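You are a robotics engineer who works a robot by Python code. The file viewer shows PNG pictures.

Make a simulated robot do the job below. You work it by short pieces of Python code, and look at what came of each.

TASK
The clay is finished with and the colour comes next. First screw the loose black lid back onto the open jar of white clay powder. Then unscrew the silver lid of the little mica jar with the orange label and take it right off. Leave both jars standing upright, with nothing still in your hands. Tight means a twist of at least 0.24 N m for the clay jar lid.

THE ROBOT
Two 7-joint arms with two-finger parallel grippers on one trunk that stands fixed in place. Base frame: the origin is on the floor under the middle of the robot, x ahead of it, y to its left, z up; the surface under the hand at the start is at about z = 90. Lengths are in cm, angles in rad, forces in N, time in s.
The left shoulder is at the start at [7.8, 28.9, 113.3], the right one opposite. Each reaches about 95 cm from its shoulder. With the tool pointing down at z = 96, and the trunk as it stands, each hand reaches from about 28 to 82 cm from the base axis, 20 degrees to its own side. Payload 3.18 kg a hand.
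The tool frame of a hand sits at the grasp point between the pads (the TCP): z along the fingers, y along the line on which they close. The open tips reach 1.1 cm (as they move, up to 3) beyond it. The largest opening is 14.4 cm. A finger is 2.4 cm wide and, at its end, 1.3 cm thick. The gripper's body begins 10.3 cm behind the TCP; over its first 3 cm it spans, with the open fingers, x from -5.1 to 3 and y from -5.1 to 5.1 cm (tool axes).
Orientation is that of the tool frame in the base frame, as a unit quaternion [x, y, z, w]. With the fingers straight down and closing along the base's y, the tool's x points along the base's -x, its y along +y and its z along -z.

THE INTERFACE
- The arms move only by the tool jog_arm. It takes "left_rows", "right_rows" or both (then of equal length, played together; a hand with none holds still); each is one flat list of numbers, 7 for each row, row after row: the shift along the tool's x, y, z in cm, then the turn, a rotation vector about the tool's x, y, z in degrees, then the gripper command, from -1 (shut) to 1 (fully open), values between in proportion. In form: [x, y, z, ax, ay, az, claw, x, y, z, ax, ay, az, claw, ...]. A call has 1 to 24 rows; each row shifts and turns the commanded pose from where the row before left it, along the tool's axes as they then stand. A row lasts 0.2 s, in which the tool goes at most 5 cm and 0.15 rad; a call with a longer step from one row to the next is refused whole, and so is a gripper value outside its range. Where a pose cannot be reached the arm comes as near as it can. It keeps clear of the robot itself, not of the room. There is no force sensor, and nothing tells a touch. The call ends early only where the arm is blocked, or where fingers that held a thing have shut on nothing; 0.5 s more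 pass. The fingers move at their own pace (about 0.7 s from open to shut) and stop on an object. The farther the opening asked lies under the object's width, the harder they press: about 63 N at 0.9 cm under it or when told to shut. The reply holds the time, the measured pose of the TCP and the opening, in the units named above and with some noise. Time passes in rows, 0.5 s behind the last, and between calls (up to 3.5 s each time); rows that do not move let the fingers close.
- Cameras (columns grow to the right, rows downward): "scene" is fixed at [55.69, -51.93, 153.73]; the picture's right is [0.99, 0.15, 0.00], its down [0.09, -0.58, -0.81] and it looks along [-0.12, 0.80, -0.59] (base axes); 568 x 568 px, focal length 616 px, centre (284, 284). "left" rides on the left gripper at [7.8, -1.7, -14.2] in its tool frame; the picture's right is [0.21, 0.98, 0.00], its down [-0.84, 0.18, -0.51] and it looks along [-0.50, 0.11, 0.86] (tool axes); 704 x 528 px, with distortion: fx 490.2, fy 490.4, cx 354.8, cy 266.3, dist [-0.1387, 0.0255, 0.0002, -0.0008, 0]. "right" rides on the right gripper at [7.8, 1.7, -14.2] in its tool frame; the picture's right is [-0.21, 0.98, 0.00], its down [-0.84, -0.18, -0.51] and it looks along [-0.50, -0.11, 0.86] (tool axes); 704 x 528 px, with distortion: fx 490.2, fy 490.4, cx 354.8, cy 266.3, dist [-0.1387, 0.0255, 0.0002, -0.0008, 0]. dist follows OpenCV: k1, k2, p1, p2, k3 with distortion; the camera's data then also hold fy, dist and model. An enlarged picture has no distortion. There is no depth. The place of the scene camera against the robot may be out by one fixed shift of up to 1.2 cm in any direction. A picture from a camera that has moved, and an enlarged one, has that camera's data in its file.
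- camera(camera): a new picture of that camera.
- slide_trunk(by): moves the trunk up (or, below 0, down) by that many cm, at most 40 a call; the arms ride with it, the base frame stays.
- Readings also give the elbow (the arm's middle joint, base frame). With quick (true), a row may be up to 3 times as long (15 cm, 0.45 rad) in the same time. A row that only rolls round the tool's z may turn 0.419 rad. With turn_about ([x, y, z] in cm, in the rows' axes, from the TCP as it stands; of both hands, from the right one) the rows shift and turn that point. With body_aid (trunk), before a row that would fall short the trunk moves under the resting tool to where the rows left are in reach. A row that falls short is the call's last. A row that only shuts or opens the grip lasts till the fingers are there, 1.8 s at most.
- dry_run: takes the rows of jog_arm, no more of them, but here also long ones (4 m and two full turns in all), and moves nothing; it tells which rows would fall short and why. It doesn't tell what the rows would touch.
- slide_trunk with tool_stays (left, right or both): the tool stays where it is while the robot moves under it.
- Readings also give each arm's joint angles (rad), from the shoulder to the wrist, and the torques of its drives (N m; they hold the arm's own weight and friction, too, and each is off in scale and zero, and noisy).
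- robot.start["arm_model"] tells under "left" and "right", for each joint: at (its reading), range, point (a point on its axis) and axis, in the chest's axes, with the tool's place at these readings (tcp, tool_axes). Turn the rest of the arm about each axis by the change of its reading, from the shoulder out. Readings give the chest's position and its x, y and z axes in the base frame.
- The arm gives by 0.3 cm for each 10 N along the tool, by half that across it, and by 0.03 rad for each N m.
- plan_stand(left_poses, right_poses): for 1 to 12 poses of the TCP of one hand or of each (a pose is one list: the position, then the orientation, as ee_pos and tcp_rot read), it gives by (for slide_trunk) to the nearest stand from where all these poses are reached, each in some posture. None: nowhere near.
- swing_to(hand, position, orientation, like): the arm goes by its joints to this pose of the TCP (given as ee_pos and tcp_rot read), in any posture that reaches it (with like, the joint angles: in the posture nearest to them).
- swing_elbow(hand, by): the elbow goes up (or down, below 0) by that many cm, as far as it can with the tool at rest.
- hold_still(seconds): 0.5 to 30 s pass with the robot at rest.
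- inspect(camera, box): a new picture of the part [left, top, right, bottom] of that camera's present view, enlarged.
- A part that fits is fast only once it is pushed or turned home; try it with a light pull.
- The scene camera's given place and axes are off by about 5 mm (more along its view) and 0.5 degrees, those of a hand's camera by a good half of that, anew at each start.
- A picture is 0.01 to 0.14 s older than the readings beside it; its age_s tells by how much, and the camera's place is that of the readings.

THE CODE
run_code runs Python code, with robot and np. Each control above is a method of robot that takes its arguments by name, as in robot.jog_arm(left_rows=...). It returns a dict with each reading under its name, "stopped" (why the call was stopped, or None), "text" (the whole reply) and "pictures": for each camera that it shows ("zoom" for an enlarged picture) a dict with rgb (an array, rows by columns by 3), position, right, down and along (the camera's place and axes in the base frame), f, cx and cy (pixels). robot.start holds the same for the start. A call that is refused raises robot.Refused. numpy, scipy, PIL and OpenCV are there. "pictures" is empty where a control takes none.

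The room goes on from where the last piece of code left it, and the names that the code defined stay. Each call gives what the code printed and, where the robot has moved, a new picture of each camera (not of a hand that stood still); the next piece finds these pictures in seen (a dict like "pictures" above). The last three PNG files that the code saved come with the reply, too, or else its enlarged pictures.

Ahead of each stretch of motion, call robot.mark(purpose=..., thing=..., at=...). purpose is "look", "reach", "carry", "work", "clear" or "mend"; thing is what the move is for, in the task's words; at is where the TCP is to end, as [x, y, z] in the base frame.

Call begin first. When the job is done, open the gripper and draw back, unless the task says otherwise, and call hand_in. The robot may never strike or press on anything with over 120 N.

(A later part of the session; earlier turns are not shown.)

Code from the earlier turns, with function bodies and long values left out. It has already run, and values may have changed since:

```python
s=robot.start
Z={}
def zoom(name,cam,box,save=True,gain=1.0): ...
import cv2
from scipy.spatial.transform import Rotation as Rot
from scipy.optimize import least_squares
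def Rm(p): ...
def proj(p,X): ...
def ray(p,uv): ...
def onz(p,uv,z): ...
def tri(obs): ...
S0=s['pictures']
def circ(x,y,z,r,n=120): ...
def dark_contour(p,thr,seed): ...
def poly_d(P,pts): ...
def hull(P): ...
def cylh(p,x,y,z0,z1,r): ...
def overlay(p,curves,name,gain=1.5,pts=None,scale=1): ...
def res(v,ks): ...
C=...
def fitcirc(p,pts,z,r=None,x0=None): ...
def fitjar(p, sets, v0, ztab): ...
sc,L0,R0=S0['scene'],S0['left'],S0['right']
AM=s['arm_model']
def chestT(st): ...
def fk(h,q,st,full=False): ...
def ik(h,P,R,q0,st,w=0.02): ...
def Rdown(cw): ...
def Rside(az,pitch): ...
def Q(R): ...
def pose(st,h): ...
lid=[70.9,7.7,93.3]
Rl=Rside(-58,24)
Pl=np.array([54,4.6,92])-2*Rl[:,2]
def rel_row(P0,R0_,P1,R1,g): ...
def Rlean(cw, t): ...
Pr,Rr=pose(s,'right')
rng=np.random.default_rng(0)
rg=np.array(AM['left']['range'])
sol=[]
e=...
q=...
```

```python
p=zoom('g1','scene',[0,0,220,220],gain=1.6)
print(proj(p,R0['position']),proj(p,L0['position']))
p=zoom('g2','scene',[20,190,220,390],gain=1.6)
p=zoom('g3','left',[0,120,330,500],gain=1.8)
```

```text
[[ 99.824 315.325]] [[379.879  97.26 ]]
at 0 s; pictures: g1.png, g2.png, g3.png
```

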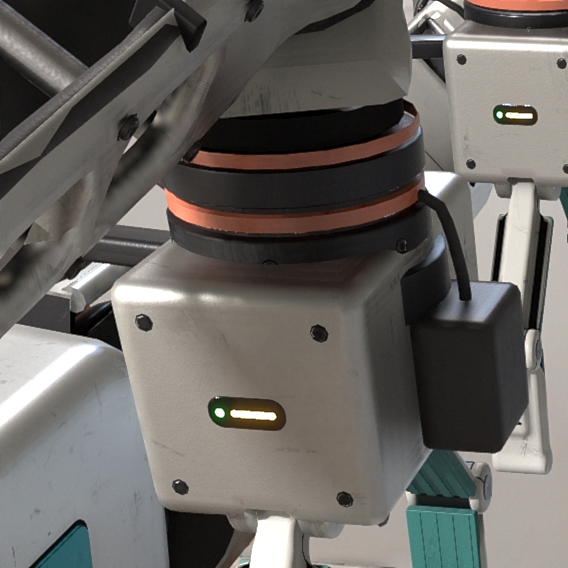

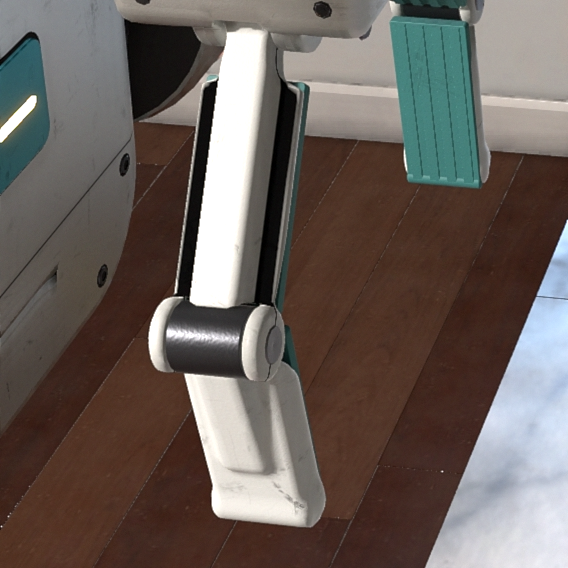

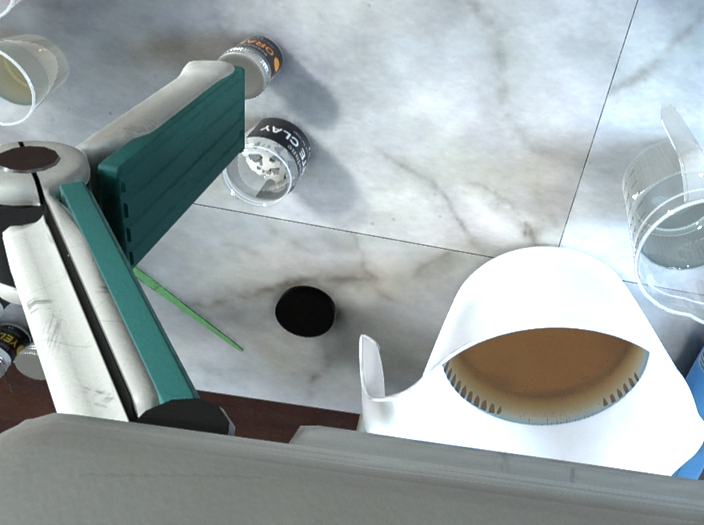

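```python
def ontool(p,uv,st,h,ax,val):
    P,R=pose(st,h);o=R.T@(p['position']-P);v=R.T@ray(p,uv);return o+v*(val-o[ax])/v[ax]
p=Z['g3']
for n,uv in [('tip+',(244,68)),('tip-',(244,148)),('base+',(118,168)),('base-',(132,268))]: print(n,ontool(p,uv,s,'left',1,-7.2))
for n,uv,x in [('knuckle',(28,157),1.6),('knuckle edge',(88,158),1.3),('tip outer',(190,62),1.2),('link0',(86,183),1.1),('link1',(196,398),1.1),('pivot',(185,418),1.2),('mid outer',(130,113),1.0)]: print(n,ontool(p,uv,s,'left',0,x))
for n,uv in [('tip+',(561,175)),('tip-',(562,238)),('base+',(661,258)),('base-',(650,337))]: print('R+',n,ontool(R0,uv,s,'right',1,7.2))
for n,uv in [('tip+',(149,260)),('tip-',(173,311))]: print('R-',n,ontool(R0,uv,s,'right',1,-7.2))
for n,uv in [('tip+',(558,247)),('tip-',(535,299))]: print('L+',n,ontool(L0,uv,s,'left',1,7.2))
p=Z['g2']
for n,uv,y in [('far tip',(408,183),7.2),('far tip',(482,188),7.2),('far base',(392,17),7.2),('near tip outer',(215,518),-8.5),('near tip outer',(318,527),-8.5),('knuckle',(273,345),-8.7)]: print(n,ontool(p,uv,s,'right',1,y))
p=Z['g1']
for n,uv,y in [('box',(424,448),-1.7),('box',(500,451),-1.7),('box',(482,328),-1.7),('body',(160,507),-3.6),('body',(375,524),-3.6),('body',(115,290),-3.6),('flange',(425,190),0),('flange',(165,185),0),('wrist',(410,50),0)]: print(n,ontool(p,uv,s,'right',1,y))
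print('handle',tri([(Z['obs'],(353,378)),(Z['g3'],(364,336))]),tri([(Z['obs'],(392,378)),(Z['g3'],(377,352))]))
for uv in [(353,378),(392,378)]:
  for z in (94,95,96,97): print(uv,onz(Z['obs'],uv,z))
zoom('h1','left',[205,350,320,460],gain=1.2)
zoom('h2','scene',[405,270,500,365],gain=1.2)
```

```text
tip+ [ 1.49 -7.2   0.76]
tip- [-0.804 -7.2    0.742]
base+ [ 1.652 -7.2   -5.062]
base- [-0.567 -7.2   -5.003]
knuckle [ 1.6   -8.617 -5.135]
knuckle edge [ 1.3   -8.12  -4.376]
tip outer [ 1.2   -8.714  1.147]
link0 [ 1.1   -7.895 -4.879]
link1 [ 1.1   -4.238 -9.033]
pivot [ 1.2   -4.198 -9.414]
mid outer [ 1.    -8.712 -1.829]
R+ tip+ [1.089 7.2   1.079]
R+ tip- [-1.274  7.2    1.023]
R+ base+ [ 1.459  7.2   -5.126]
R+ base- [-0.811  7.2   -5.121]
R- tip+ [ 1.077 -7.2    0.679]
R- tip- [-1.155 -7.2    0.655]
L+ tip+ [1.269 7.2   1.05 ]
L+ tip- [-1.005  7.2    0.969]
far tip [1.928 7.2   0.353]
far tip [-0.538  7.2    0.3  ]
far base [ 1.718  7.2   -5.648]
near tip outer [ 1.899 -8.5    0.231]
near tip outer [-0.804 -8.5    0.142]
knuckle [-0.697 -8.7   -5.752]
box [ -2.457  -1.7   -12.283]
box [ -4.499  -1.7   -12.347]
box [ -4.334  -1.7   -15.646]
body [  4.209  -3.6   -11.022]
body [ -1.612  -3.6   -11.001]
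body [  4.05  -3.6  -16.83]
flange [ -2.664   0.    -18.417]
flange [  4.147   0.    -18.226]
wrist [ -2.681   0.    -21.658]
handle (array([66.953, 13.994, 96.788]), [0.0, 0.0]) (array([69.585, 15.245, 95.93 ]), [0.12, 0.12])
(353, 378) [67.503 17.22  94.   ]
(353, 378) [67.305 16.062 95.   ]
(353, 378) [67.107 14.905 96.   ]
(353, 378) [66.909 13.747 97.   ]
(392, 378) [70.146 17.626 94.   ]
(392, 378) [69.904 16.462 95.   ]
(392, 378) [69.662 15.297 96.   ]
(392, 378) [69.42  14.133 97.   ]
at 0 s; pictures: h1.png, h2.png
```

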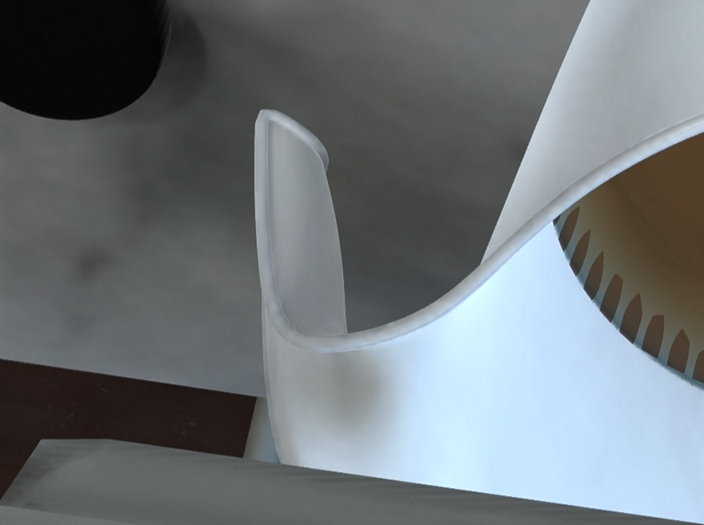

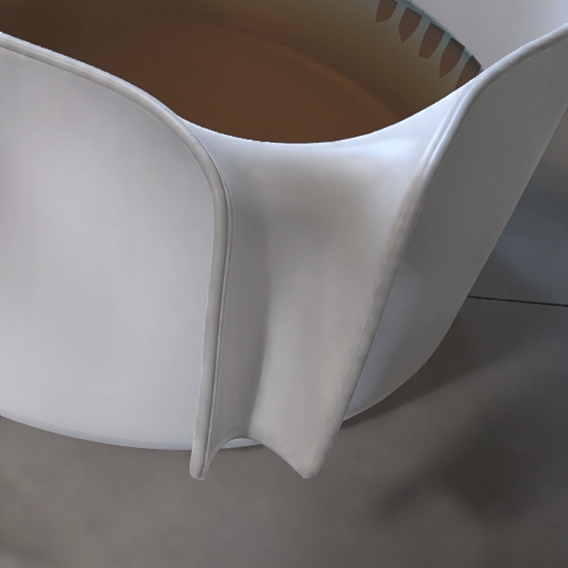

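```python
zoom('m_s','scene',[272,198,372,298],gain=1.1)
zoom('m_l','left',[400,180,640,380],gain=1.4)
zoom('m_r','right',[60,40,440,480],gain=1.6)
```

```text
at 0 s; pictures: m_s.png, m_l.png, m_r.png
```

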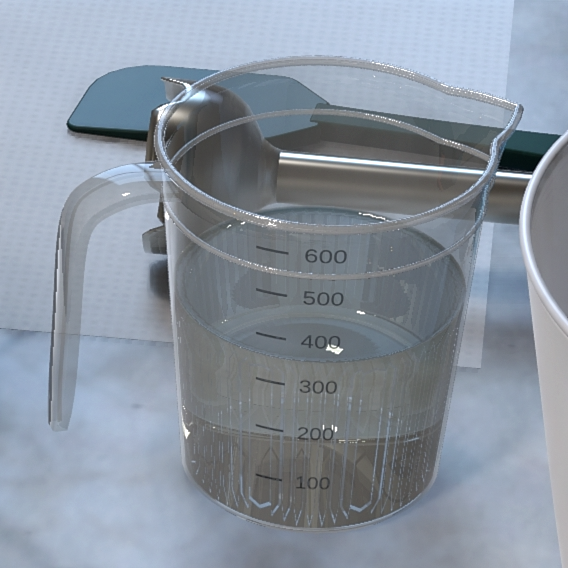

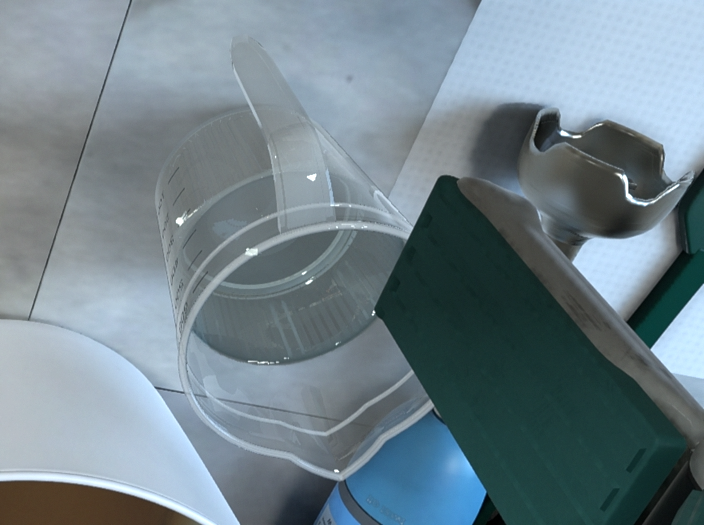

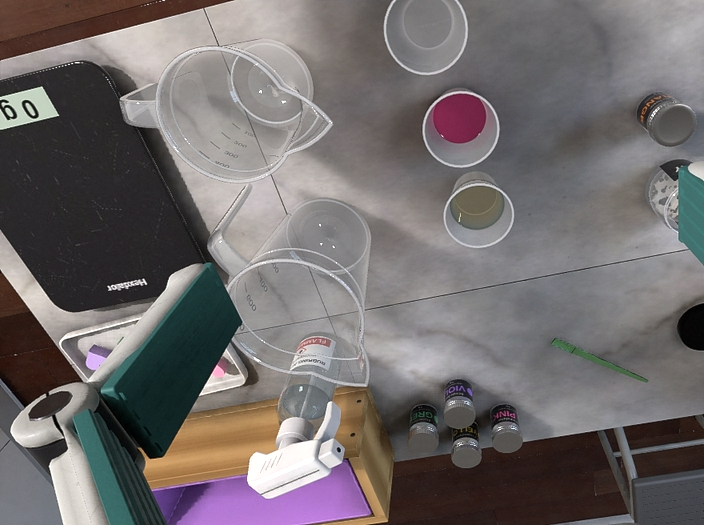

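```python
ms,ml=Z['m_s'],Z['m_l']
print('spout',tri([(ms,(521,107)),(ml,(338,477))]))
print('handle tip',tri([(ms,(57,428)),(ml,(243,37))]))
print('handle root',tri([(ms,(163,170)),(ml,(306,228))]))
print('handle knee',tri([(ms,(85,185)),(ml,(300,170))]))
for z in (101,102): 
    print(fitcirc(ms,[(156,140),(200,78),(320,56),(420,72),(485,190),(400,222),(330,229),(220,208)],z),fitcirc(ml,[(178,370),(200,290),(260,240),(340,221),(400,230),(200,420),(250,449)],z))
print(fitcirc(ms,[(183,470),(220,510),(310,530),(390,515),(437,480)],90.2,x0=(50,36)))
print('right jugs',tri([(sc,(156,538)),(R0,(253,135))]),onz(Z['m_r'],(295,310),106),onz(Z['m_r'],(365,310),106))
cup=np.vstack([circ(49.8,35.8,102,5.1,40),[[44.8,33.4,102],[43.5,32.8,102],[42.6,32.5,101.3],[42.1,32.3,99],[41.8,32.2,95]]])
def segd(A,B,Pts):
    t=np.clip((Pts-A)@(B-A)/((B-A)@(B-A)),0,1);return np.linalg.norm(A+t[:,None]*(B-A)-Pts,axis=1).min()
for az in (-55,-58,-62):
  for ph in (22,26,30):
    R=Rside(az,ph);P=np.array([54,4.6,91.8])-2.3*R[:,2];out=[]
    for q0 in ([1.4,0.97,-1.56,2.29,-2.68,0.53,0.63],[2.19,0.69,-2.5,2.29,-0.48,-0.54,-0.68]):
        q,e=ik('left',P,R,q0,s);pts=fk('left',q,s,True)[2];out.append((round(pts[3][2]),round(segd(pts[3],pts[5],cup),1),np.round(q[[2,4,5]],2)))
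    print(az,ph,pts[5],round(segd(pts[6],pts[5],cup),1),out)
```

```text
spout (array([ 55.111,  38.856, 102.602]), [0.1, 0.1])
handle tip (array([42.492, 32.665, 94.25 ]), [0.17, 0.17])
handle root (array([ 45.342,  33.73 , 102.758]), [0.11, 0.11])
handle knee (array([ 43.344,  32.731, 102.75 ]), [0.23, 0.23])
(array([49.548, 39.071,  5.162]), np.float64(0.14000493707553474)) (array([50.698, 36.895,  5.027]), np.float64(0.057008509665323004))
(array([49.665, 37.346,  5.064]), np.float64(0.13734980834837618)) (array([50.073, 36.349,  4.881]), np.float64(0.05535176720048529))
(array([49.489, 38.152,  4.149]), np.float64(0.08975942401320047))
right jugs (array([ 39.441, -21.788, 101.847]), [0.26, 0.26]) [ 50.714 -27.149 106.   ] [ 51.74  -22.333 106.   ]
-55 22 [ 39.42   25.408 102.06 ] 7.8 [(104, np.float64(5.4), array([-1.48, -2.85,  0.59])), (124, np.float64(6.4), array([-2.51, -0.41, -0.66]))]
-55 26 [ 39.866  24.771 103.807] 8.6 [(106, np.float64(5.7), array([-1.55, -2.75,  0.65])), (127, np.float64(7.8), array([-2.55, -0.33, -0.62]))]
-55 30 [ 40.381  24.035 105.496] 9.7 [(108, np.float64(6.5), array([-1.59, -2.65,  0.72])), (129, np.float64(9.4), array([-2.57, -0.25, -0.56]))]
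-58 22 [ 40.529  26.142 102.06 ] 6.7 [(105, np.float64(4.3), array([-1.53, -2.73,  0.49])), (123, np.float64(5.4), array([-2.49, -0.53, -0.56]))]
-58 26 [ 40.941  25.483 103.807] 7.6 [(107, np.float64(5.0), array([-1.59, -2.63,  0.56])), (126, np.float64(7.0), array([-2.53, -0.44, -0.52]))]
-58 30 [ 41.417  24.722 105.496] 8.9 [(109, np.float64(6.0), array([-1.63, -2.54,  0.63])), (129, np.float64(8.6), array([-2.57, -0.37, -0.47]))]
-62 22 [ 42.065  27.029 102.06 ] 5.5 [(108, np.float64(3.0), array([-1.65, -2.56,  0.35])), (122, np.float64(4.2), array([-2.44, -0.69, -0.41]))]
-62 26 [ 42.43   26.343 103.807] 6.7 [(109, np.float64(4.1), array([-1.69, -2.45,  0.43])), (125, np.float64(5.9), array([-2.48, -0.59, -0.37]))]
-62 30 [ 42.851  25.55  105.496] 8.1 [(110, np.float64(5.4), array([-1.7 , -2.35,  0.52])), (127, np.float64(7.6), array([-2.53, -0.51, -0.34]))]
at 0 s; pictures: none, as the robot has not moved
```

```python
from scipy.spatial.transform import Slerp
def G(w): return float(np.clip(2*w/14.4-1,-1,1))
CMD={'left':[*pose(s,'left'),14.4],'right':[*pose(s,'right'),14.4]}
def ease(n,a=0.3):
    t=(np.arange(n)+0.5)/n;v=np.minimum(1,np.minimum(t,1-t)/a);return np.cumsum(v)/v.sum()
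def bez(pts,u):
    pts=[np.array(p,float) for p in pts]
    while len(pts)>1: pts=[a*(1-u)+b*u for a,b in zip(pts,pts[1:])]
    return pts[0]
def path(start,P,R,w,n,via=(),wspan=(0,1),rspan=(0,1)):
    P0,R0_,w0=start;sl=Slerp([0,1],Rot.from_matrix([R0_,R]));out=[]
    uu=np.linspace(0,1,200);B=np.array([bez([P0,*via,P],u) for u in uu]);L=np.r_[0,np.cumsum(np.linalg.norm(np.diff(B,axis=0),axis=1))]+uu*1e-6
    f=lambda u,sp:float(np.clip((u-sp[0])/(sp[1]-sp[0]),0,1))
    for u in ease(n):
        out.append([bez([P0,*via,P],np.interp(u*L[-1],L,uu)),sl(f(u,rspan)).as_matrix(),w0+(w-w0)*f(u,wspan)])
    return out
def rows_of(h,ps):
    P0,R0_,_=CMD[h];rows=[]
    for P,R,w in ps: rows+=rel_row(P0,R0_,P,R,G(w));P0,R0_=np.array(P),R
    return [round(float(x),4) for x in rows]
LOG=[]
def report(r):
    global ST
    ST=r;LOG.append(r);print('t',r['time'],'stopped',r['stopped'],'chest',r['chest position'])
    for h in ('left','right'):
        P,R=pose(r,h);print(h,P,'err',P-CMD[h][0],'rot err deg',np.degrees(Rot.from_matrix(R@CMD[h][1].T).as_rotvec()),'w',r[h+'_grip_width'],'\n   q',r[h+'_joint angles'],'tq',r[h+'_joint torques'],'elbow',r[h+'_elbow'])
def go(left=None,right=None,dry=False,**kw):
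    a={}
    if left: a['left_rows']=rows_of('left',left)
    if right: a['right_rows']=rows_of('right',right)
    if dry: print(robot.dry_run(**a)['text']);return
    r=robot.jog_arm(**a,**kw)
    if left: CMD['left']=list(left[-1])
    if right: CMD['right']=list(right[-1])
    report(r)
    if r['stopped']: print(r['text'])
    return r
Rg=Rlean(0,10.5)
Ppre=np.array([70.6,7.2,94.6])-2.95*Rg[:,2]
ps=path(CMD['right'],Ppre,Rg,6.8,14,via=[[64,2,110]],wspan=(0,0.6))
d=robot.dry_run(right_rows=rows_of('right',ps))['text'];print(d)
if 'every row' in d:
    robot.mark(purpose='reach',thing='black lid',at=[float(x) for x in Ppre])
    r=go(right=ps);print(r['text'])
```

```text
every row is in reach
t 3.7 stopped None chest [5.83, 0.07, 113.66]
left [ 36.94  19.84 121.06] err [ 0.01  0.01 -0.02] rot err deg [-0.     0.115 -0.   ] w 14.43 
   q [2.407, 0.702, -1.393, 1.934, -1.758, 2.464, -2.676] tq [14.87, -2.18, 5.74, -7.55, 0.12, 0.0, -0.06] elbow [30.46, 50.01, 133.33]
right [69.98  7.13 97.24] err [-0.082 -0.07  -0.261] rot err deg [ 0.125  0.173 -0.104] w 6.76 
   q [1.84, -0.25, -1.529, 0.628, -2.248, 1.904, -2.873] tq [31.2, 2.66, 3.93, -0.3, -0.13, -0.37, -0.03] elbow [41.71, -16.9, 117.89]
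time: 3.7
left_ee_pos: [36.94, 19.84, 121.06]
left_tcp_rot: [-0.001, 1.0, 0.0, -0.001]
left_grip_width: 14.43
left_joint angles: [2.407, 0.702, -1.393, 1.934, -1.758, 2.464, -2.676]
left_joint torques: [14.87, -2.18, 5.74, -7.55, 0.12, 0.0, -0.06]
left_elbow: [30.46, 50.01, 133.33]
right_ee_pos: [69.98, 7.13, 97.24]
right_tcp_rot: [0.001, 0.996, 0.001, 0.09]
right_grip_width: 6.76
right_joint angles: [1.84, -0.25, -1.529, 0.628, -2.248, 1.904, -2.873]
right_joint torques: [31.2, 2.66, 3.93, -0.3, -0.13, -0.37, -0.03]
right_elbow: [41.71, -16.9, 117.89]
right joints allow a turn about the tool's z of: [5.934, 0.0]
trunk travel left (down, up): [-21.5, 15.4]
chest position: [5.83, 0.07, 113.66]
chest axes: [[0.9912, 0.0, -0.1327], [0.0, 1.0, -0.0001], [0.1327, 0.0001, 0.9912]]
at 4 s; pictures: scene, right
```

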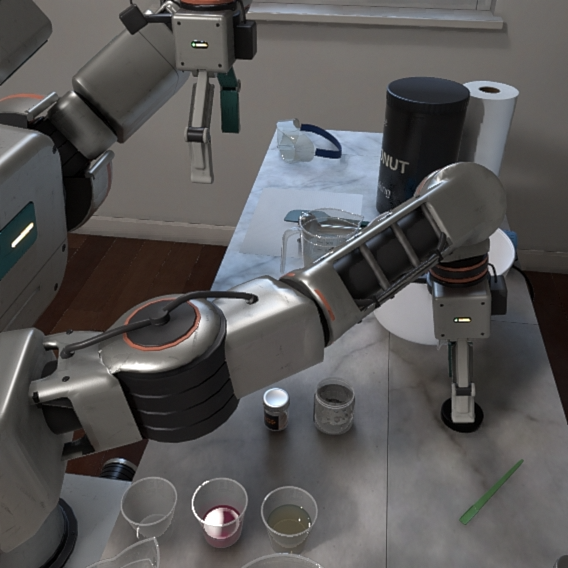

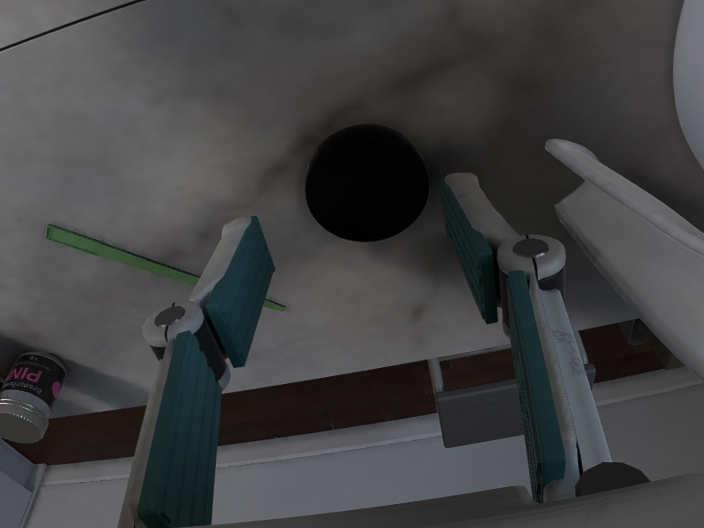

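```python
ST1=ST;R1=seen['right'];SC1=seen['scene']
p=zoom('r1_lid','right',[200,100,510,375],gain=2.5)
p=zoom('s1_hand','scene',[405,335,520,450],gain=1.8)
p=zoom('l1','left',[100,260,300,440],gain=1.8)
print(Z['r1_lid']['position'],R1['position'])
```

```text
[ 59.84   8.85 109.88] [ 59.84   8.85 109.88]
at 4 s; pictures: r1_lid.png, s1_hand.png, l1.png
```

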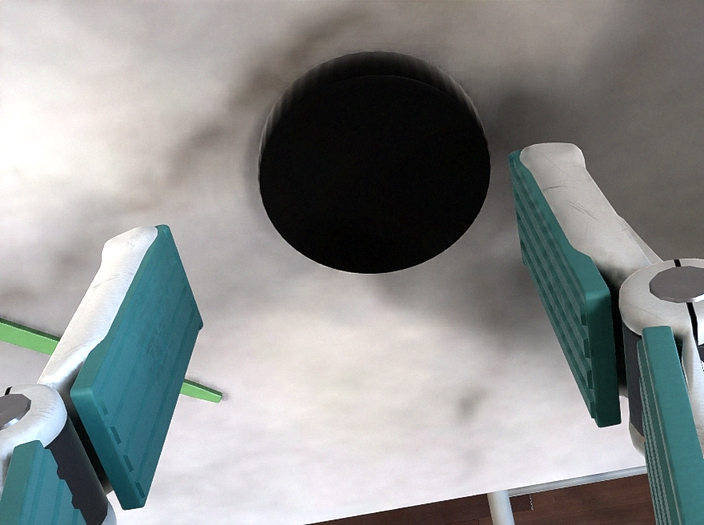

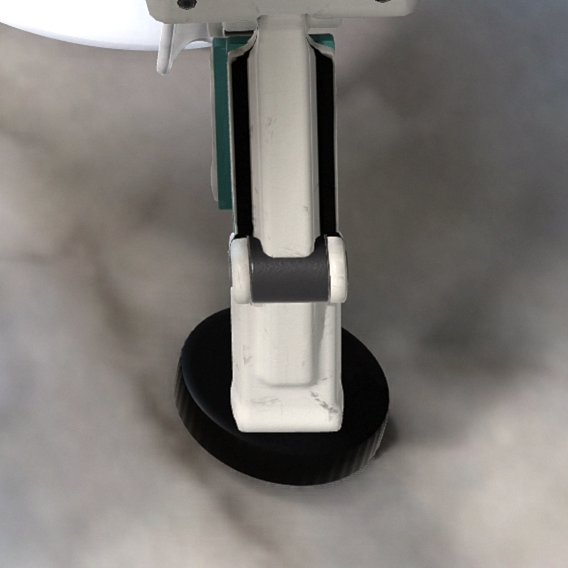

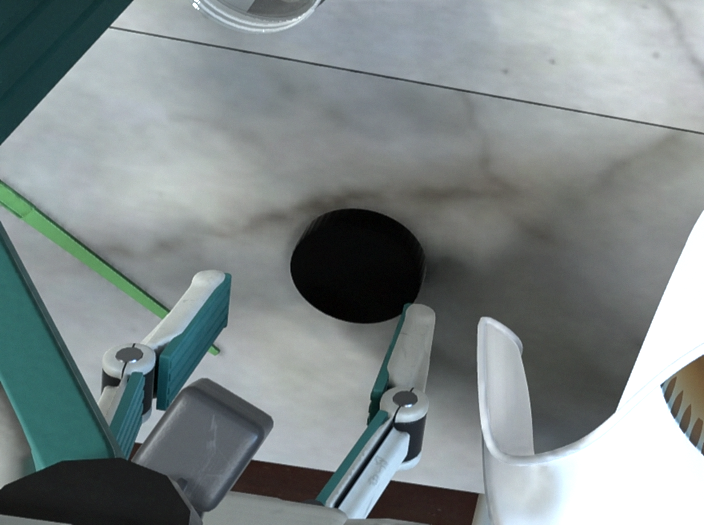

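```python
VIEW={}  # name -> (picture, camera, state)
for k in ('s_lid','s_clay','s_mica','s_jars','g2','g_l','m_s','h2'): VIEW[k]=(Z[k],'scene',s)
for k in ('r_lid','r_jars','m_r'): VIEW[k]=(Z[k],'right',s)
for k in ('l_lid','l_jars','l_clay','g3','m_l','h1'): VIEW[k]=(Z[k],'left',s)
VIEW.update(sc=(sc,'scene',s),R0=(R0,'right',s),L0=(L0,'left',s),R1=(R1,'right',ST1),r1_lid=(Z['r1_lid'],'right',ST1),s1_hand=(Z['s1_hand'],'scene',ST1),l1=(Z['l1'],'left',ST1))
def corr(p,d):
    q=dict(p);M=Rm(p);q['position']=p['position']+M.T@d[:3];M2=Rot.from_rotvec(np.radians(d[3:6])).as_matrix()@M
    q['right'],q['down'],q['along']=M2;return q
# finger points: (view, hand, kind, sx, sy, uv, sigma px)
FP=[('r1_lid','right','tip',1,-1,(168,225),2),('r1_lid','right','tip',-1,-1,(203,326),2),('r1_lid','right','base',1,-1,(87,392),4),('r1_lid','right','base',-1,-1,(143,507),2),
('r1_lid','right','tip',1,1,(508,153),2),('r1_lid','right','tip',-1,1,(521,258),3),('r1_lid','right','base',1,1,(584,293),4),('r1_lid','right','base',-1,1,(598,427),2),('r1_lid','right','kn',1,1,(681,284),2),
('l1','right','tip',1,-1,(231,274),2),('l1','right','tip',-1,-1,(228,323),2),('l1','right','base',-1,-1,(165,410),2),('l1','right','kn',1,-1,(129,354),1.5),('l1','right','kn',1,1,(405,398),1.5),('l1','right','tip',1,1,(404,304),2),
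('R1','right','kn',1,-1,(169.5,316),1),('R1','right','kn',1,1,(530,247.5),1),
('s1_hand','right','kn',1,-1,(230,269),3),('s1_hand','right','kn',-1,-1,(348,269),3),
('R0','right','tip',1,1,(561,175),1),('R0','right','tip',-1,1,(562,238),1),('R0','right','base',-1,1,(650,337),1.5),('R0','right','tip',1,-1,(149,259),1),('R0','right','tip',-1,-1,(173,311),1),
('r_jars','right','tip',1,1,(340,296),3),
('g2','right','tip',1,1,(407,183),2),('g2','right','tip',-1,1,(482,189),2),('g2','right','base',1,1,(391,16),2),('g2','right','base',-1,1,(468,21),2),('g2','right','kn',-1,-1,(274,345),2),
('g3','left','tip',1,-1,(244,68),1.5),('g3','left','tip',-1,-1,(244,148),1.5),('g3','left','base',-1,-1,(132,268),2),('g3','left','kn',1,-1,(28,157),1.5),
('l_jars','left','tip',1,-1,(268,150),3),('l_jars','left','tip',-1,-1,(268,360),3),('m_l','left','tip',1,1,(440,174),2),('m_l','left','tip',-1,1,(375,312),2),('L0','left','kn',1,1,(683,358),1.5),
('g_l','left','tip',1,1,(304,396),2),('g_l','left','tip',-1,1,(356,399),2),('g_l','left','base',1,1,(299,269),2),('g_l','left','base',-1,1,(353,272),2)]
WP={'pip':[('sc',(522.5,460.5),1),('R0',(535.5,364.5),1),('L0',(151,382.5),1),('r1_lid',(222,398),2),('l1',(218,352),2),('m_r',(647,379),1.2)],
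'pip2':[('sc',(462,521),1),('R0',(452,330),1),('R1',(47.5,232),1),('m_r',(553,343),1.2)],
'hand1':[('h2',(198,478),4),('h1',(264,111),4),('l1',(484,319),3),('R1',(547,145),3)],
'spout':[('m_s',(521,107),3),('m_l',(338,477),3)]}
C['r1_lid']=dark_contour(Z['r1_lid'],14,(375,170))
def clean(k,pts,tol=2.0):
    o=least_squares(lambda w:poly_d(cylh(Z[k],w[0],w[1],90.2,90.2+w[2],w[3]),pts),[70.9,7.7,1.15,2.7],loss='cauchy',f_scale=0.5,diff_step=1e-4)
    print(k,o.x);return pts[np.abs(o.fun)<tol][::3]
CL={k:clean(k,C[k],1.0) for k in C}
def support_res(p,X,pts):
    P=proj(p,X);H=hull(P);A=H;B=np.roll(H,-1,0);n=np.stack([(B-A)[:,1],-(B-A)[:,0]],1);n/=np.linalg.norm(n,axis=1)[:,None]
    n*=np.sign(((A-H.mean(0))*n).sum(1))[:,None]
    return (np.array(pts,float)@n.T-(A*n).sum(1)).max(1)
PAR={'scene':(np.zeros(6),[.8,.8,1,.5,.5,.5]),'left':(np.zeros(6),[.3]*6),'right':(np.zeros(6),[.3]*6),
'fin':(np.array([1.1,2.9,6.0,1.5,1.45,6.2,6.4,2.8,0]),[.2,.3,.5,.3,.3,.5,1,.7,.05]),'lid':(np.array([70.9,7.7,90.2,1.15,2.7]),[5]*5)}
for k,v in WP.items(): PAR[k]=(tri([(VIEW[a][0],b) for a,b,c in v])[0],[10]*3)
def reach(f,w): return f[1]-f[6]+np.sqrt(f[6]**2-(w/2-f[7])**2)
def fpt(f,st,h,kind,sx,sy):
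    P,R=pose(st,h);w=st[h+'_grip_width'];z=reach(f,w)
    v={'tip':[sx*f[0],sy*(w/2+f[8]),z],'base':[sx*f[0],sy*(w/2+f[8]),z-f[2]],'kn':[sx*f[3],sy*(w/2+f[4]),z-f[5]]}[kind]
    return P+R@np.array(v)
EXTRA=[]
def BA():
    global EST
    keys=list(PAR);idx=np.cumsum([0]+[len(PAR[k][0]) for k in keys]);x0=np.concatenate([PAR[k][0] for k in keys]);sg=np.concatenate([PAR[k][1] for k in keys])
    un=lambda x:{k:x[idx[i]:idx[i+1]] for i,k in enumerate(keys)}
    def f(x,verbose=False):
        E=un(x);V={k:corr(v[0],E[v[1]]) for k,v in VIEW.items()};out=[(x-x0)/sg]
        for v,h,kind,sx,sy,uv,sig in FP:
            e=(proj(V[v],fpt(E['fin'],VIEW[v][2],h,kind,sx,sy))[0]-uv)/sig;out.append(e)
            if verbose and np.abs(e).max()>2: print(v,h,kind,sx,sy,e)
        for k,ob in WP.items():
            for v,uv,sig in ob:
                e=(proj(V[v],E[k])[0]-uv)/sig;out.append(e)
                if verbose and np.abs(e).max()>2: print(k,v,e)
        l=E['lid']
        for k in CL:
            e=support_res(V[k],np.vstack([circ(l[0],l[1],l[2],l[4],60),circ(l[0],l[1],l[2]+l[3],l[4],60)]),CL[k])/5;out.append(e)
            if verbose: print(k,round(5*np.abs(e).mean(),2),end='; ')
        for fn in EXTRA: out.append(fn(E,V,verbose))
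        return np.concatenate(out)
    o=least_squares(f,x0+1e-3,loss='soft_l1',f_scale=2,x_scale=1.0,max_nfev=40);f(o.x,True);print()
    sd=un(np.sqrt(np.diag(np.linalg.inv(o.jac.T@o.jac))));EST=un(o.x)
    for k in keys: print(k,EST[k],'+-',sd[k])
    print('reach',[round(reach(EST['fin'],w),2) for w in (14.4,6.8,5.4,3.4)])
BA()
```

```text
s_lid [70.73   8.17   1.193  2.727]
r_lid [71.125  7.694  1.128  2.713]
l_lid [70.928  7.64   1.101  2.706]
r1_lid [71.588  7.735  0.858  2.761]
r1_lid right tip 1 -1 [-2.155 -0.025]
r1_lid right tip -1 -1 [-2.186 -1.385]
r1_lid right base 1 -1 [ 2.454 -0.561]
r1_lid right base -1 -1 [3.113 0.902]
r1_lid right base 1 1 [-2.362  1.146]
r1_lid right base -1 1 [-4.366  1.754]
R0 right base -1 1 [-3.437  2.234]
R0 right tip -1 -1 [2.545 0.334]
g3 left base -1 -1 [1.437 2.792]
l_jars left tip -1 -1 [-0.924 -3.537]
m_l left tip -1 1 [ 0.011 -2.052]
s_lid 0.36; r_lid 0.79; l_lid 0.66; r1_lid 1.43; 
scene [ 0.074  0.587  0.923 -0.006 -0.496  0.131] +- [0.108 0.156 0.14  0.074 0.089 0.072]
left [-0.013  0.178 -0.099  0.011 -0.099  0.309] +- [0.026 0.101 0.152 0.07  0.056 0.085]
right [-0.067 -0.115 -0.068 -0.091 -0.175 -0.617] +- [0.025 0.101 0.152 0.079 0.07  0.084]
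fin [1.182 2.638 5.824 1.321 1.487 6.167 6.546 2.907 0.122] +- [0.011 0.187 0.04  0.028 0.026 0.054 0.871 0.351 0.026]
lid [71.299  7.805 90.182  1.15   2.709] +- [0.066 0.032 0.201 0.088 0.03 ]
pip [78.268  1.735 90.22 ] +- [0.11  0.053 0.209]
pip2 [70.036 -8.229 90.314] +- [0.075 0.078 0.202]
hand1 [67.705 13.937 96.298] +- [0.088 0.062 0.208]
spout [ 56.029  39.707 101.537] +- [0.1   0.164 0.237]
reach [np.float64(1.03), np.float64(2.62), np.float64(2.63), np.float64(2.53)]
at 4 s; pictures: none, as the robot has not moved
```

```python
from scipy.ndimage import map_coordinates
def CV(k): return corr(VIEW[k][0],EST[VIEW[k][1]])
def snap(p,H,rng=6,sign=1,n=48,minstep=1.5):
    g=cv2.GaussianBlur(p['rgb'].astype(np.float32).mean(2),(0,0),0.8)
    Hc=np.vstack([H,H[:1]]);L=np.r_[0,np.cumsum(np.linalg.norm(np.diff(Hc,axis=0),axis=1))];out=[]
    at=lambda u:np.array([np.interp(u%L[-1],L,Hc[:,0]),np.interp(u%L[-1],L,Hc[:,1])])
    for u in np.linspace(0,L[-1],n,endpoint=False):
        c=at(u);t=at(u+4)-at(u-4);t/=np.linalg.norm(t);nn=np.array([t[1],-t[0]]);nn*=np.sign(nn@(c-H.mean(0)))
        ss=np.arange(-rng,rng+.01,.25);pr=np.mean([map_coordinates(g,[(c[1]+ss*nn[1]+j*t[1]),(c[0]+ss*nn[0]+j*t[0])],order=1) for j in (-2,-1,0,1,2)],0)
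        d=np.convolve(np.gradient(pr)*4,np.ones(3)/3,'same');d=d*sign if sign else np.abs(d);i=d.argmax()
        if d[i]>minstep and 0<i<len(ss)-1: out.append(c+ss[i]*nn)
    return np.array(out)
l=EST['lid']
for k in ['s_lid','r_lid','l_lid','r1_lid']:
    CL[k]=snap(Z[k],cylh(CV(k),l[0],l[1],l[2],l[2]+l[3],l[4]),minstep=4)
PAR['fin']=(np.array([1.1,2.9,6.0,1.5,1.45,6.2,6.4,2.8,0,0.1]),[.2,.3,.5,.3,.3,.5,1,.7,.08,.3])
def fpt(f,st,h,kind,sx,sy):
    P,R=pose(st,h);w=st[h+'_grip_width'];z=reach(f,w)
    v={'tip':[sx*f[0],sy*(w/2+f[8]),z],'base':[sx*f[0],sy*(w/2+f[9]),z-f[2]],'kn':[sx*f[3],sy*(w/2+f[4]),z-f[5]]}[kind]
    return P+R@np.array(v)
BA()
l=EST['lid'];f=EST['fin']
pads=lambda st,h:[np.array([fpt(EST['fin'],st,h,k,sx,sy) for k,sx in (('tip',1),('tip',-1),('base',-1),('base',1))]) for sy in (1,-1)]
print(pads(ST1,'right'))
for k in ('r1_lid','l1','s1_hand'): overlay(CV(k),[circ(l[0],l[1],l[2],l[4]),circ(l[0],l[1],l[2]+l[3],l[4])]+pads(ST1,'right'),k+'.png',2,CL.get(k))
```

```text
R0 right tip -1 -1 [3.392 0.613]
l_jars left tip -1 -1 [-0.037 -2.277]
s_lid 0.62; r_lid 0.52; l_lid 0.49; r1_lid 1.02; 
scene [ 0.062  0.64   1.011 -0.02  -0.516  0.161] +- [0.104 0.157 0.133 0.075 0.085 0.067]
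left [-0.017  0.138  0.027  0.091 -0.083  0.238] +- [0.023 0.1   0.152 0.065 0.049 0.079]
right [-0.082 -0.154  0.038 -0.004 -0.217 -0.529] +- [0.02  0.101 0.151 0.073 0.057 0.078]
fin [1.192 2.59  5.667 1.317 1.46  6.073 6.571 2.942 0.044 0.248] +- [0.01  0.187 0.04  0.027 0.024 0.052 0.877 0.346 0.024 0.025]
lid [71.276  7.795 90.177  1.194  2.713] +- [0.058 0.024 0.195 0.056 0.017]
pip [78.266  1.749 90.221] +- [0.109 0.052 0.209]
pip2 [70.087 -8.196 90.294] +- [0.074 0.075 0.202]
hand1 [67.707 13.915 96.286] +- [0.087 0.061 0.208]
spout [ 56.041  39.631 101.553] +- [0.098 0.161 0.236]
reach [np.float64(1.02), np.float64(2.57), np.float64(2.59), np.float64(2.47)]
[array([[ 69.276,  10.561,  94.5  ],
       [ 71.62 ,  10.556,  94.927],
       [ 70.605,  10.75 , 100.503],
       [ 68.26 ,  10.755, 100.075]]), array([[ 69.263,   3.713,  94.485],
       [ 71.608,   3.708,  94.912],
       [ 70.592,   3.494, 100.487],
       [ 68.247,   3.499, 100.06 ]])]
at 4 s; pictures: r1_lid.png, l1.png, s1_hand.png
```

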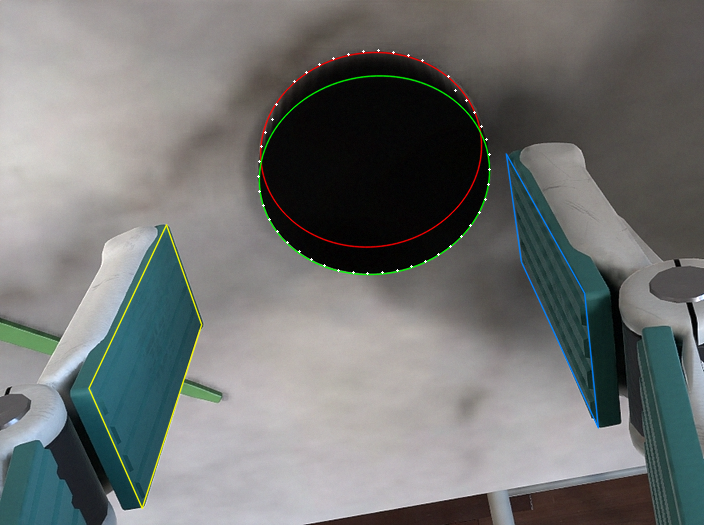

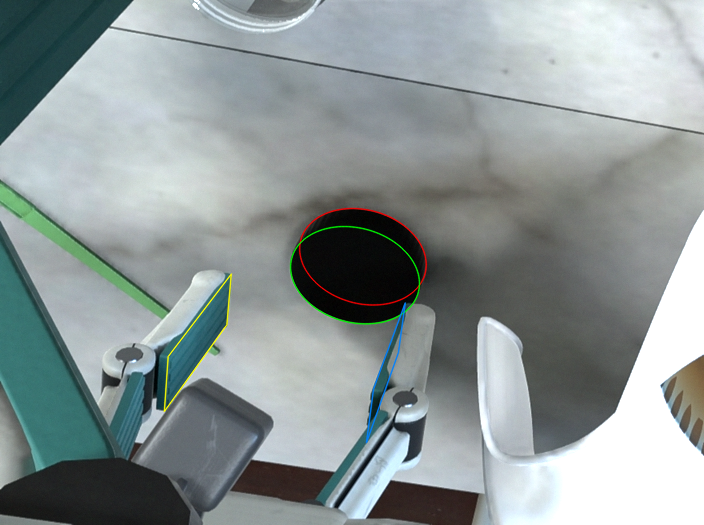

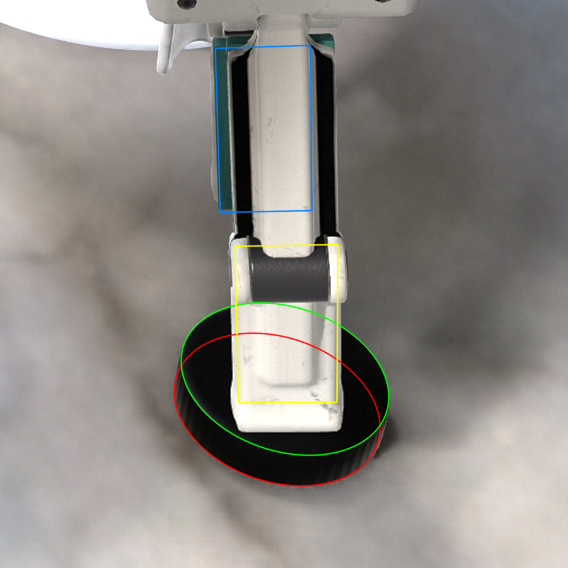

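```python
print('handle corner 2',tri([(CV('R1'),(557,207)),(CV('h2'),(308,476))]))
Pg=CMD['right'][0]+[0.82,0.62,-4.05]
ps=path(CMD['right'],Pg,Rg,6.35,6,via=[Pg+[0,-0.05,2.6]],wspan=(0,0.05))
d=robot.dry_run(right_rows=rows_of('right',ps))['text'];print(d)
if 'every row' in d:
    robot.mark(purpose='reach',thing='black lid',at=[float(x) for x in Pg])
    r=go(right=ps)
    def view(name,cam,box,gain=1.8,save=False):
        p=zoom(name,cam,box,save=save,gain=gain);VIEW[name]=(p,cam,ST);return CV(name)
    ST2=ST
    l=EST['lid'];print(pads(ST,'right'))
    for k,cam,box in (('r2','right',[200,100,510,375]),('l2','left',[130,290,280,400]),('s2','scene',[405,350,520,465])):
        overlay(view(k,cam,box),[circ(l[0],l[1],l[2],l[4]),circ(l[0],l[1],l[2]+l[3],l[4])]+pads(ST,'right'),k+'.png',2.2)
```

```text
handle corner 2 (array([70.174, 14.306, 96.358]), [0.01, 0.01])
every row is in reach
t 5.8 stopped None chest [5.8, 0.06, 113.69]
left [ 36.93  19.83 121.08] err [0. 0. 0.] rot err deg [0. 0. 0.] w 14.43 
   q [2.405, 0.702, -1.393, 1.934, -1.758, 2.463, -2.674] tq [14.41, -2.3, 5.88, -7.24, 0.07, -0.06, -0.04] elbow [30.46, 50.01, 133.33]
right [70.89  7.68 93.32] err [ 0.008 -0.14  -0.131] rot err deg [ 0.135  0.173 -0.218] w 6.38 
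   q [1.752, -0.297, -1.47, 0.543, -2.344, 1.857, -2.89] tq [31.23, 2.06, 2.98, 0.67, -0.22, -0.4, -0.06] elbow [41.45, -15.13, 115.27]
[array([[70.193, 10.923, 90.57 ],
       [72.538, 10.913, 90.998],
       [71.523, 11.108, 96.573],
       [69.178, 11.118, 96.146]]), array([[70.169,  4.455, 90.555],
       [72.514,  4.445, 90.982],
       [71.497,  4.232, 96.557],
       [69.152,  4.242, 96.13 ]])]
at 6 s; pictures: scene, right, r2.png, l2.png, s2.png
```

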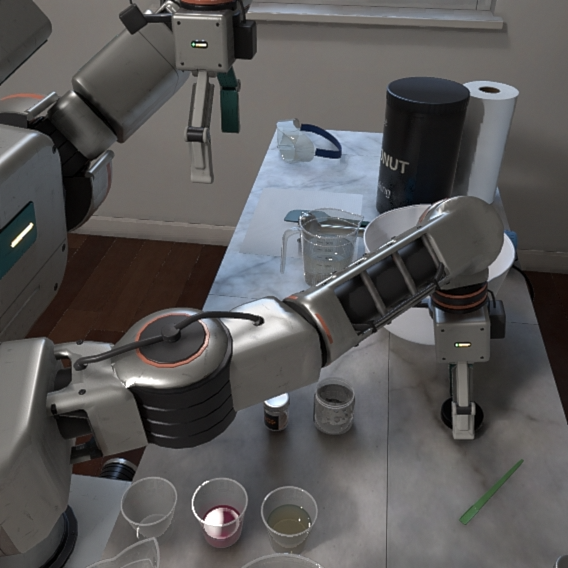

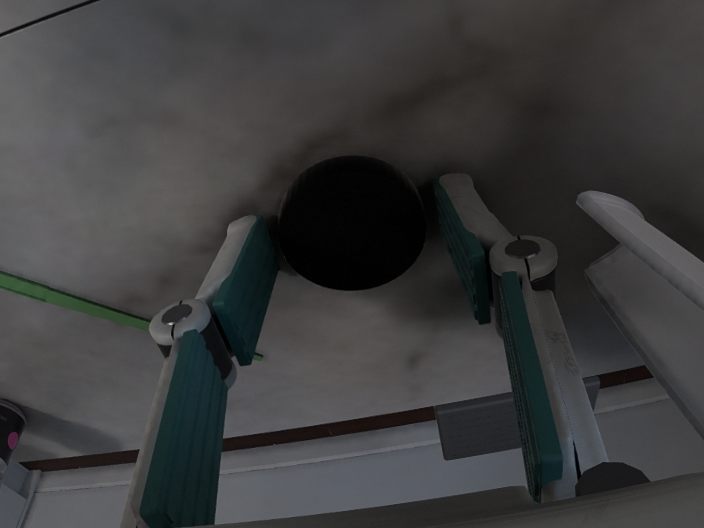

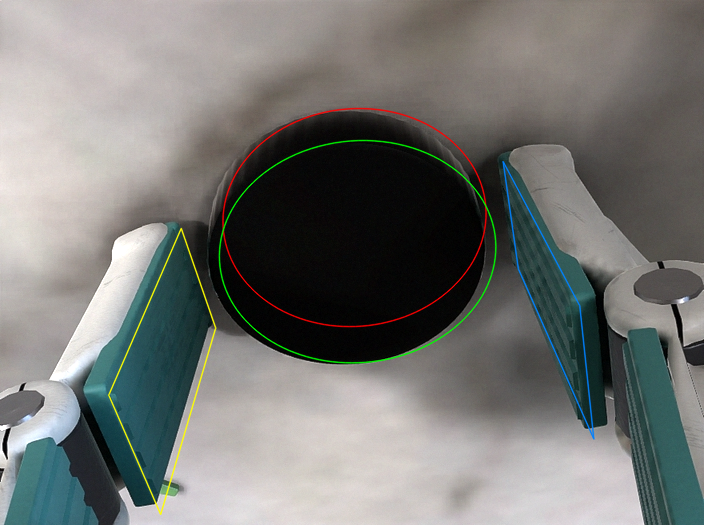

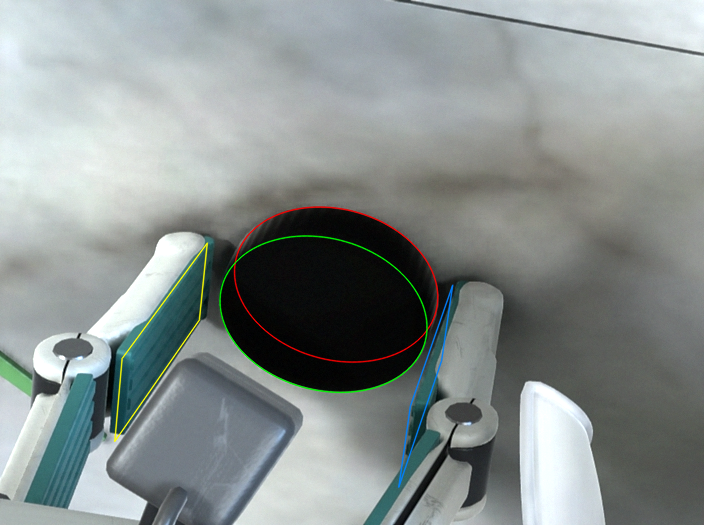

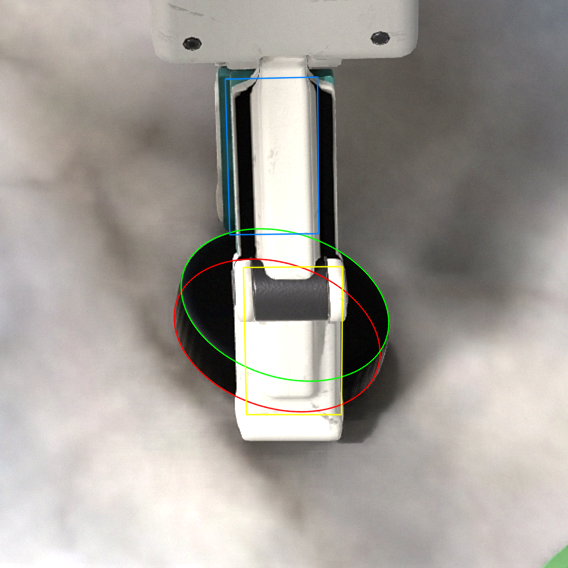

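```python
def camtool(p,st,h):
    P,R=pose(st,h);return R.T@(p['position']-P),(R.T@Rm(p).T)[:,2],(R.T@Rm(p).T)[:,0]
for n,p,st in (('R0',R0,s),('R1',R1,ST1),('r1',Z['r1_lid'],ST1),('r2',Z['r2'],ST2),('seen',seen['right'],ST2)): print(n,p['position'],p['along'],camtool(p,st,'right'),p['age_s'])
print(ST2['pictures'].keys())
for i in range(3):
    r=robot.camera(camera='right');p=r['pictures']['right'];print(p['position'],p['along'],[k for k in r if k not in ('pictures','text')])
print(r['text'])
overlay(view('r2b','right',[200,100,510,375]),[circ(l[0],l[1],l[2],l[4]),circ(l[0],l[1],l[2]+l[3],l[4])]+pads(ST,'right'),'r2b.png',2.2);
```

```text
R0 [ 31.77 -12.37 137.23] [ 0.496 -0.105 -0.862] (array([  7.76,   1.63, -13.99]), array([-0.496, -0.105,  0.862]), array([-0.208,  0.978, -0.001])) 0.043
R1 [ 59.84   8.85 109.88] [ 0.641 -0.104 -0.76 ] (array([  7.714,   1.729, -14.25 ]), array([-0.495, -0.104,  0.863]), array([-0.208,  0.978, -0.001])) 0.024
r1 [ 59.84   8.85 109.88] [ 0.641 -0.104 -0.76 ] (array([  7.714,   1.729, -14.25 ]), array([-0.495, -0.104,  0.863]), array([-0.208,  0.978, -0.001])) 0.024
r2 [ 60.61   9.35 105.8 ] [ 0.644 -0.106 -0.758] (array([  7.883,   1.66 , -14.118]), array([-0.498, -0.106,  0.861]), array([-0.209,  0.978, -0.   ])) 0.046
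seen [ 60.61   9.35 105.8 ] [ 0.644 -0.106 -0.758] (array([  7.883,   1.66 , -14.118]), array([-0.498, -0.106,  0.861]), array([-0.209,  0.978, -0.   ])) 0.046
dict_keys([])
[ 60.61   9.35 105.8 ] [ 0.644 -0.106 -0.758] ['stopped', 'taken']
[ 60.61   9.35 105.8 ] [ 0.644 -0.106 -0.758] ['stopped', 'taken']
[ 60.61   9.35 105.8 ] [ 0.644 -0.106 -0.758] ['stopped', 'taken']
taken
at 6 s; pictures: r2b.png
```

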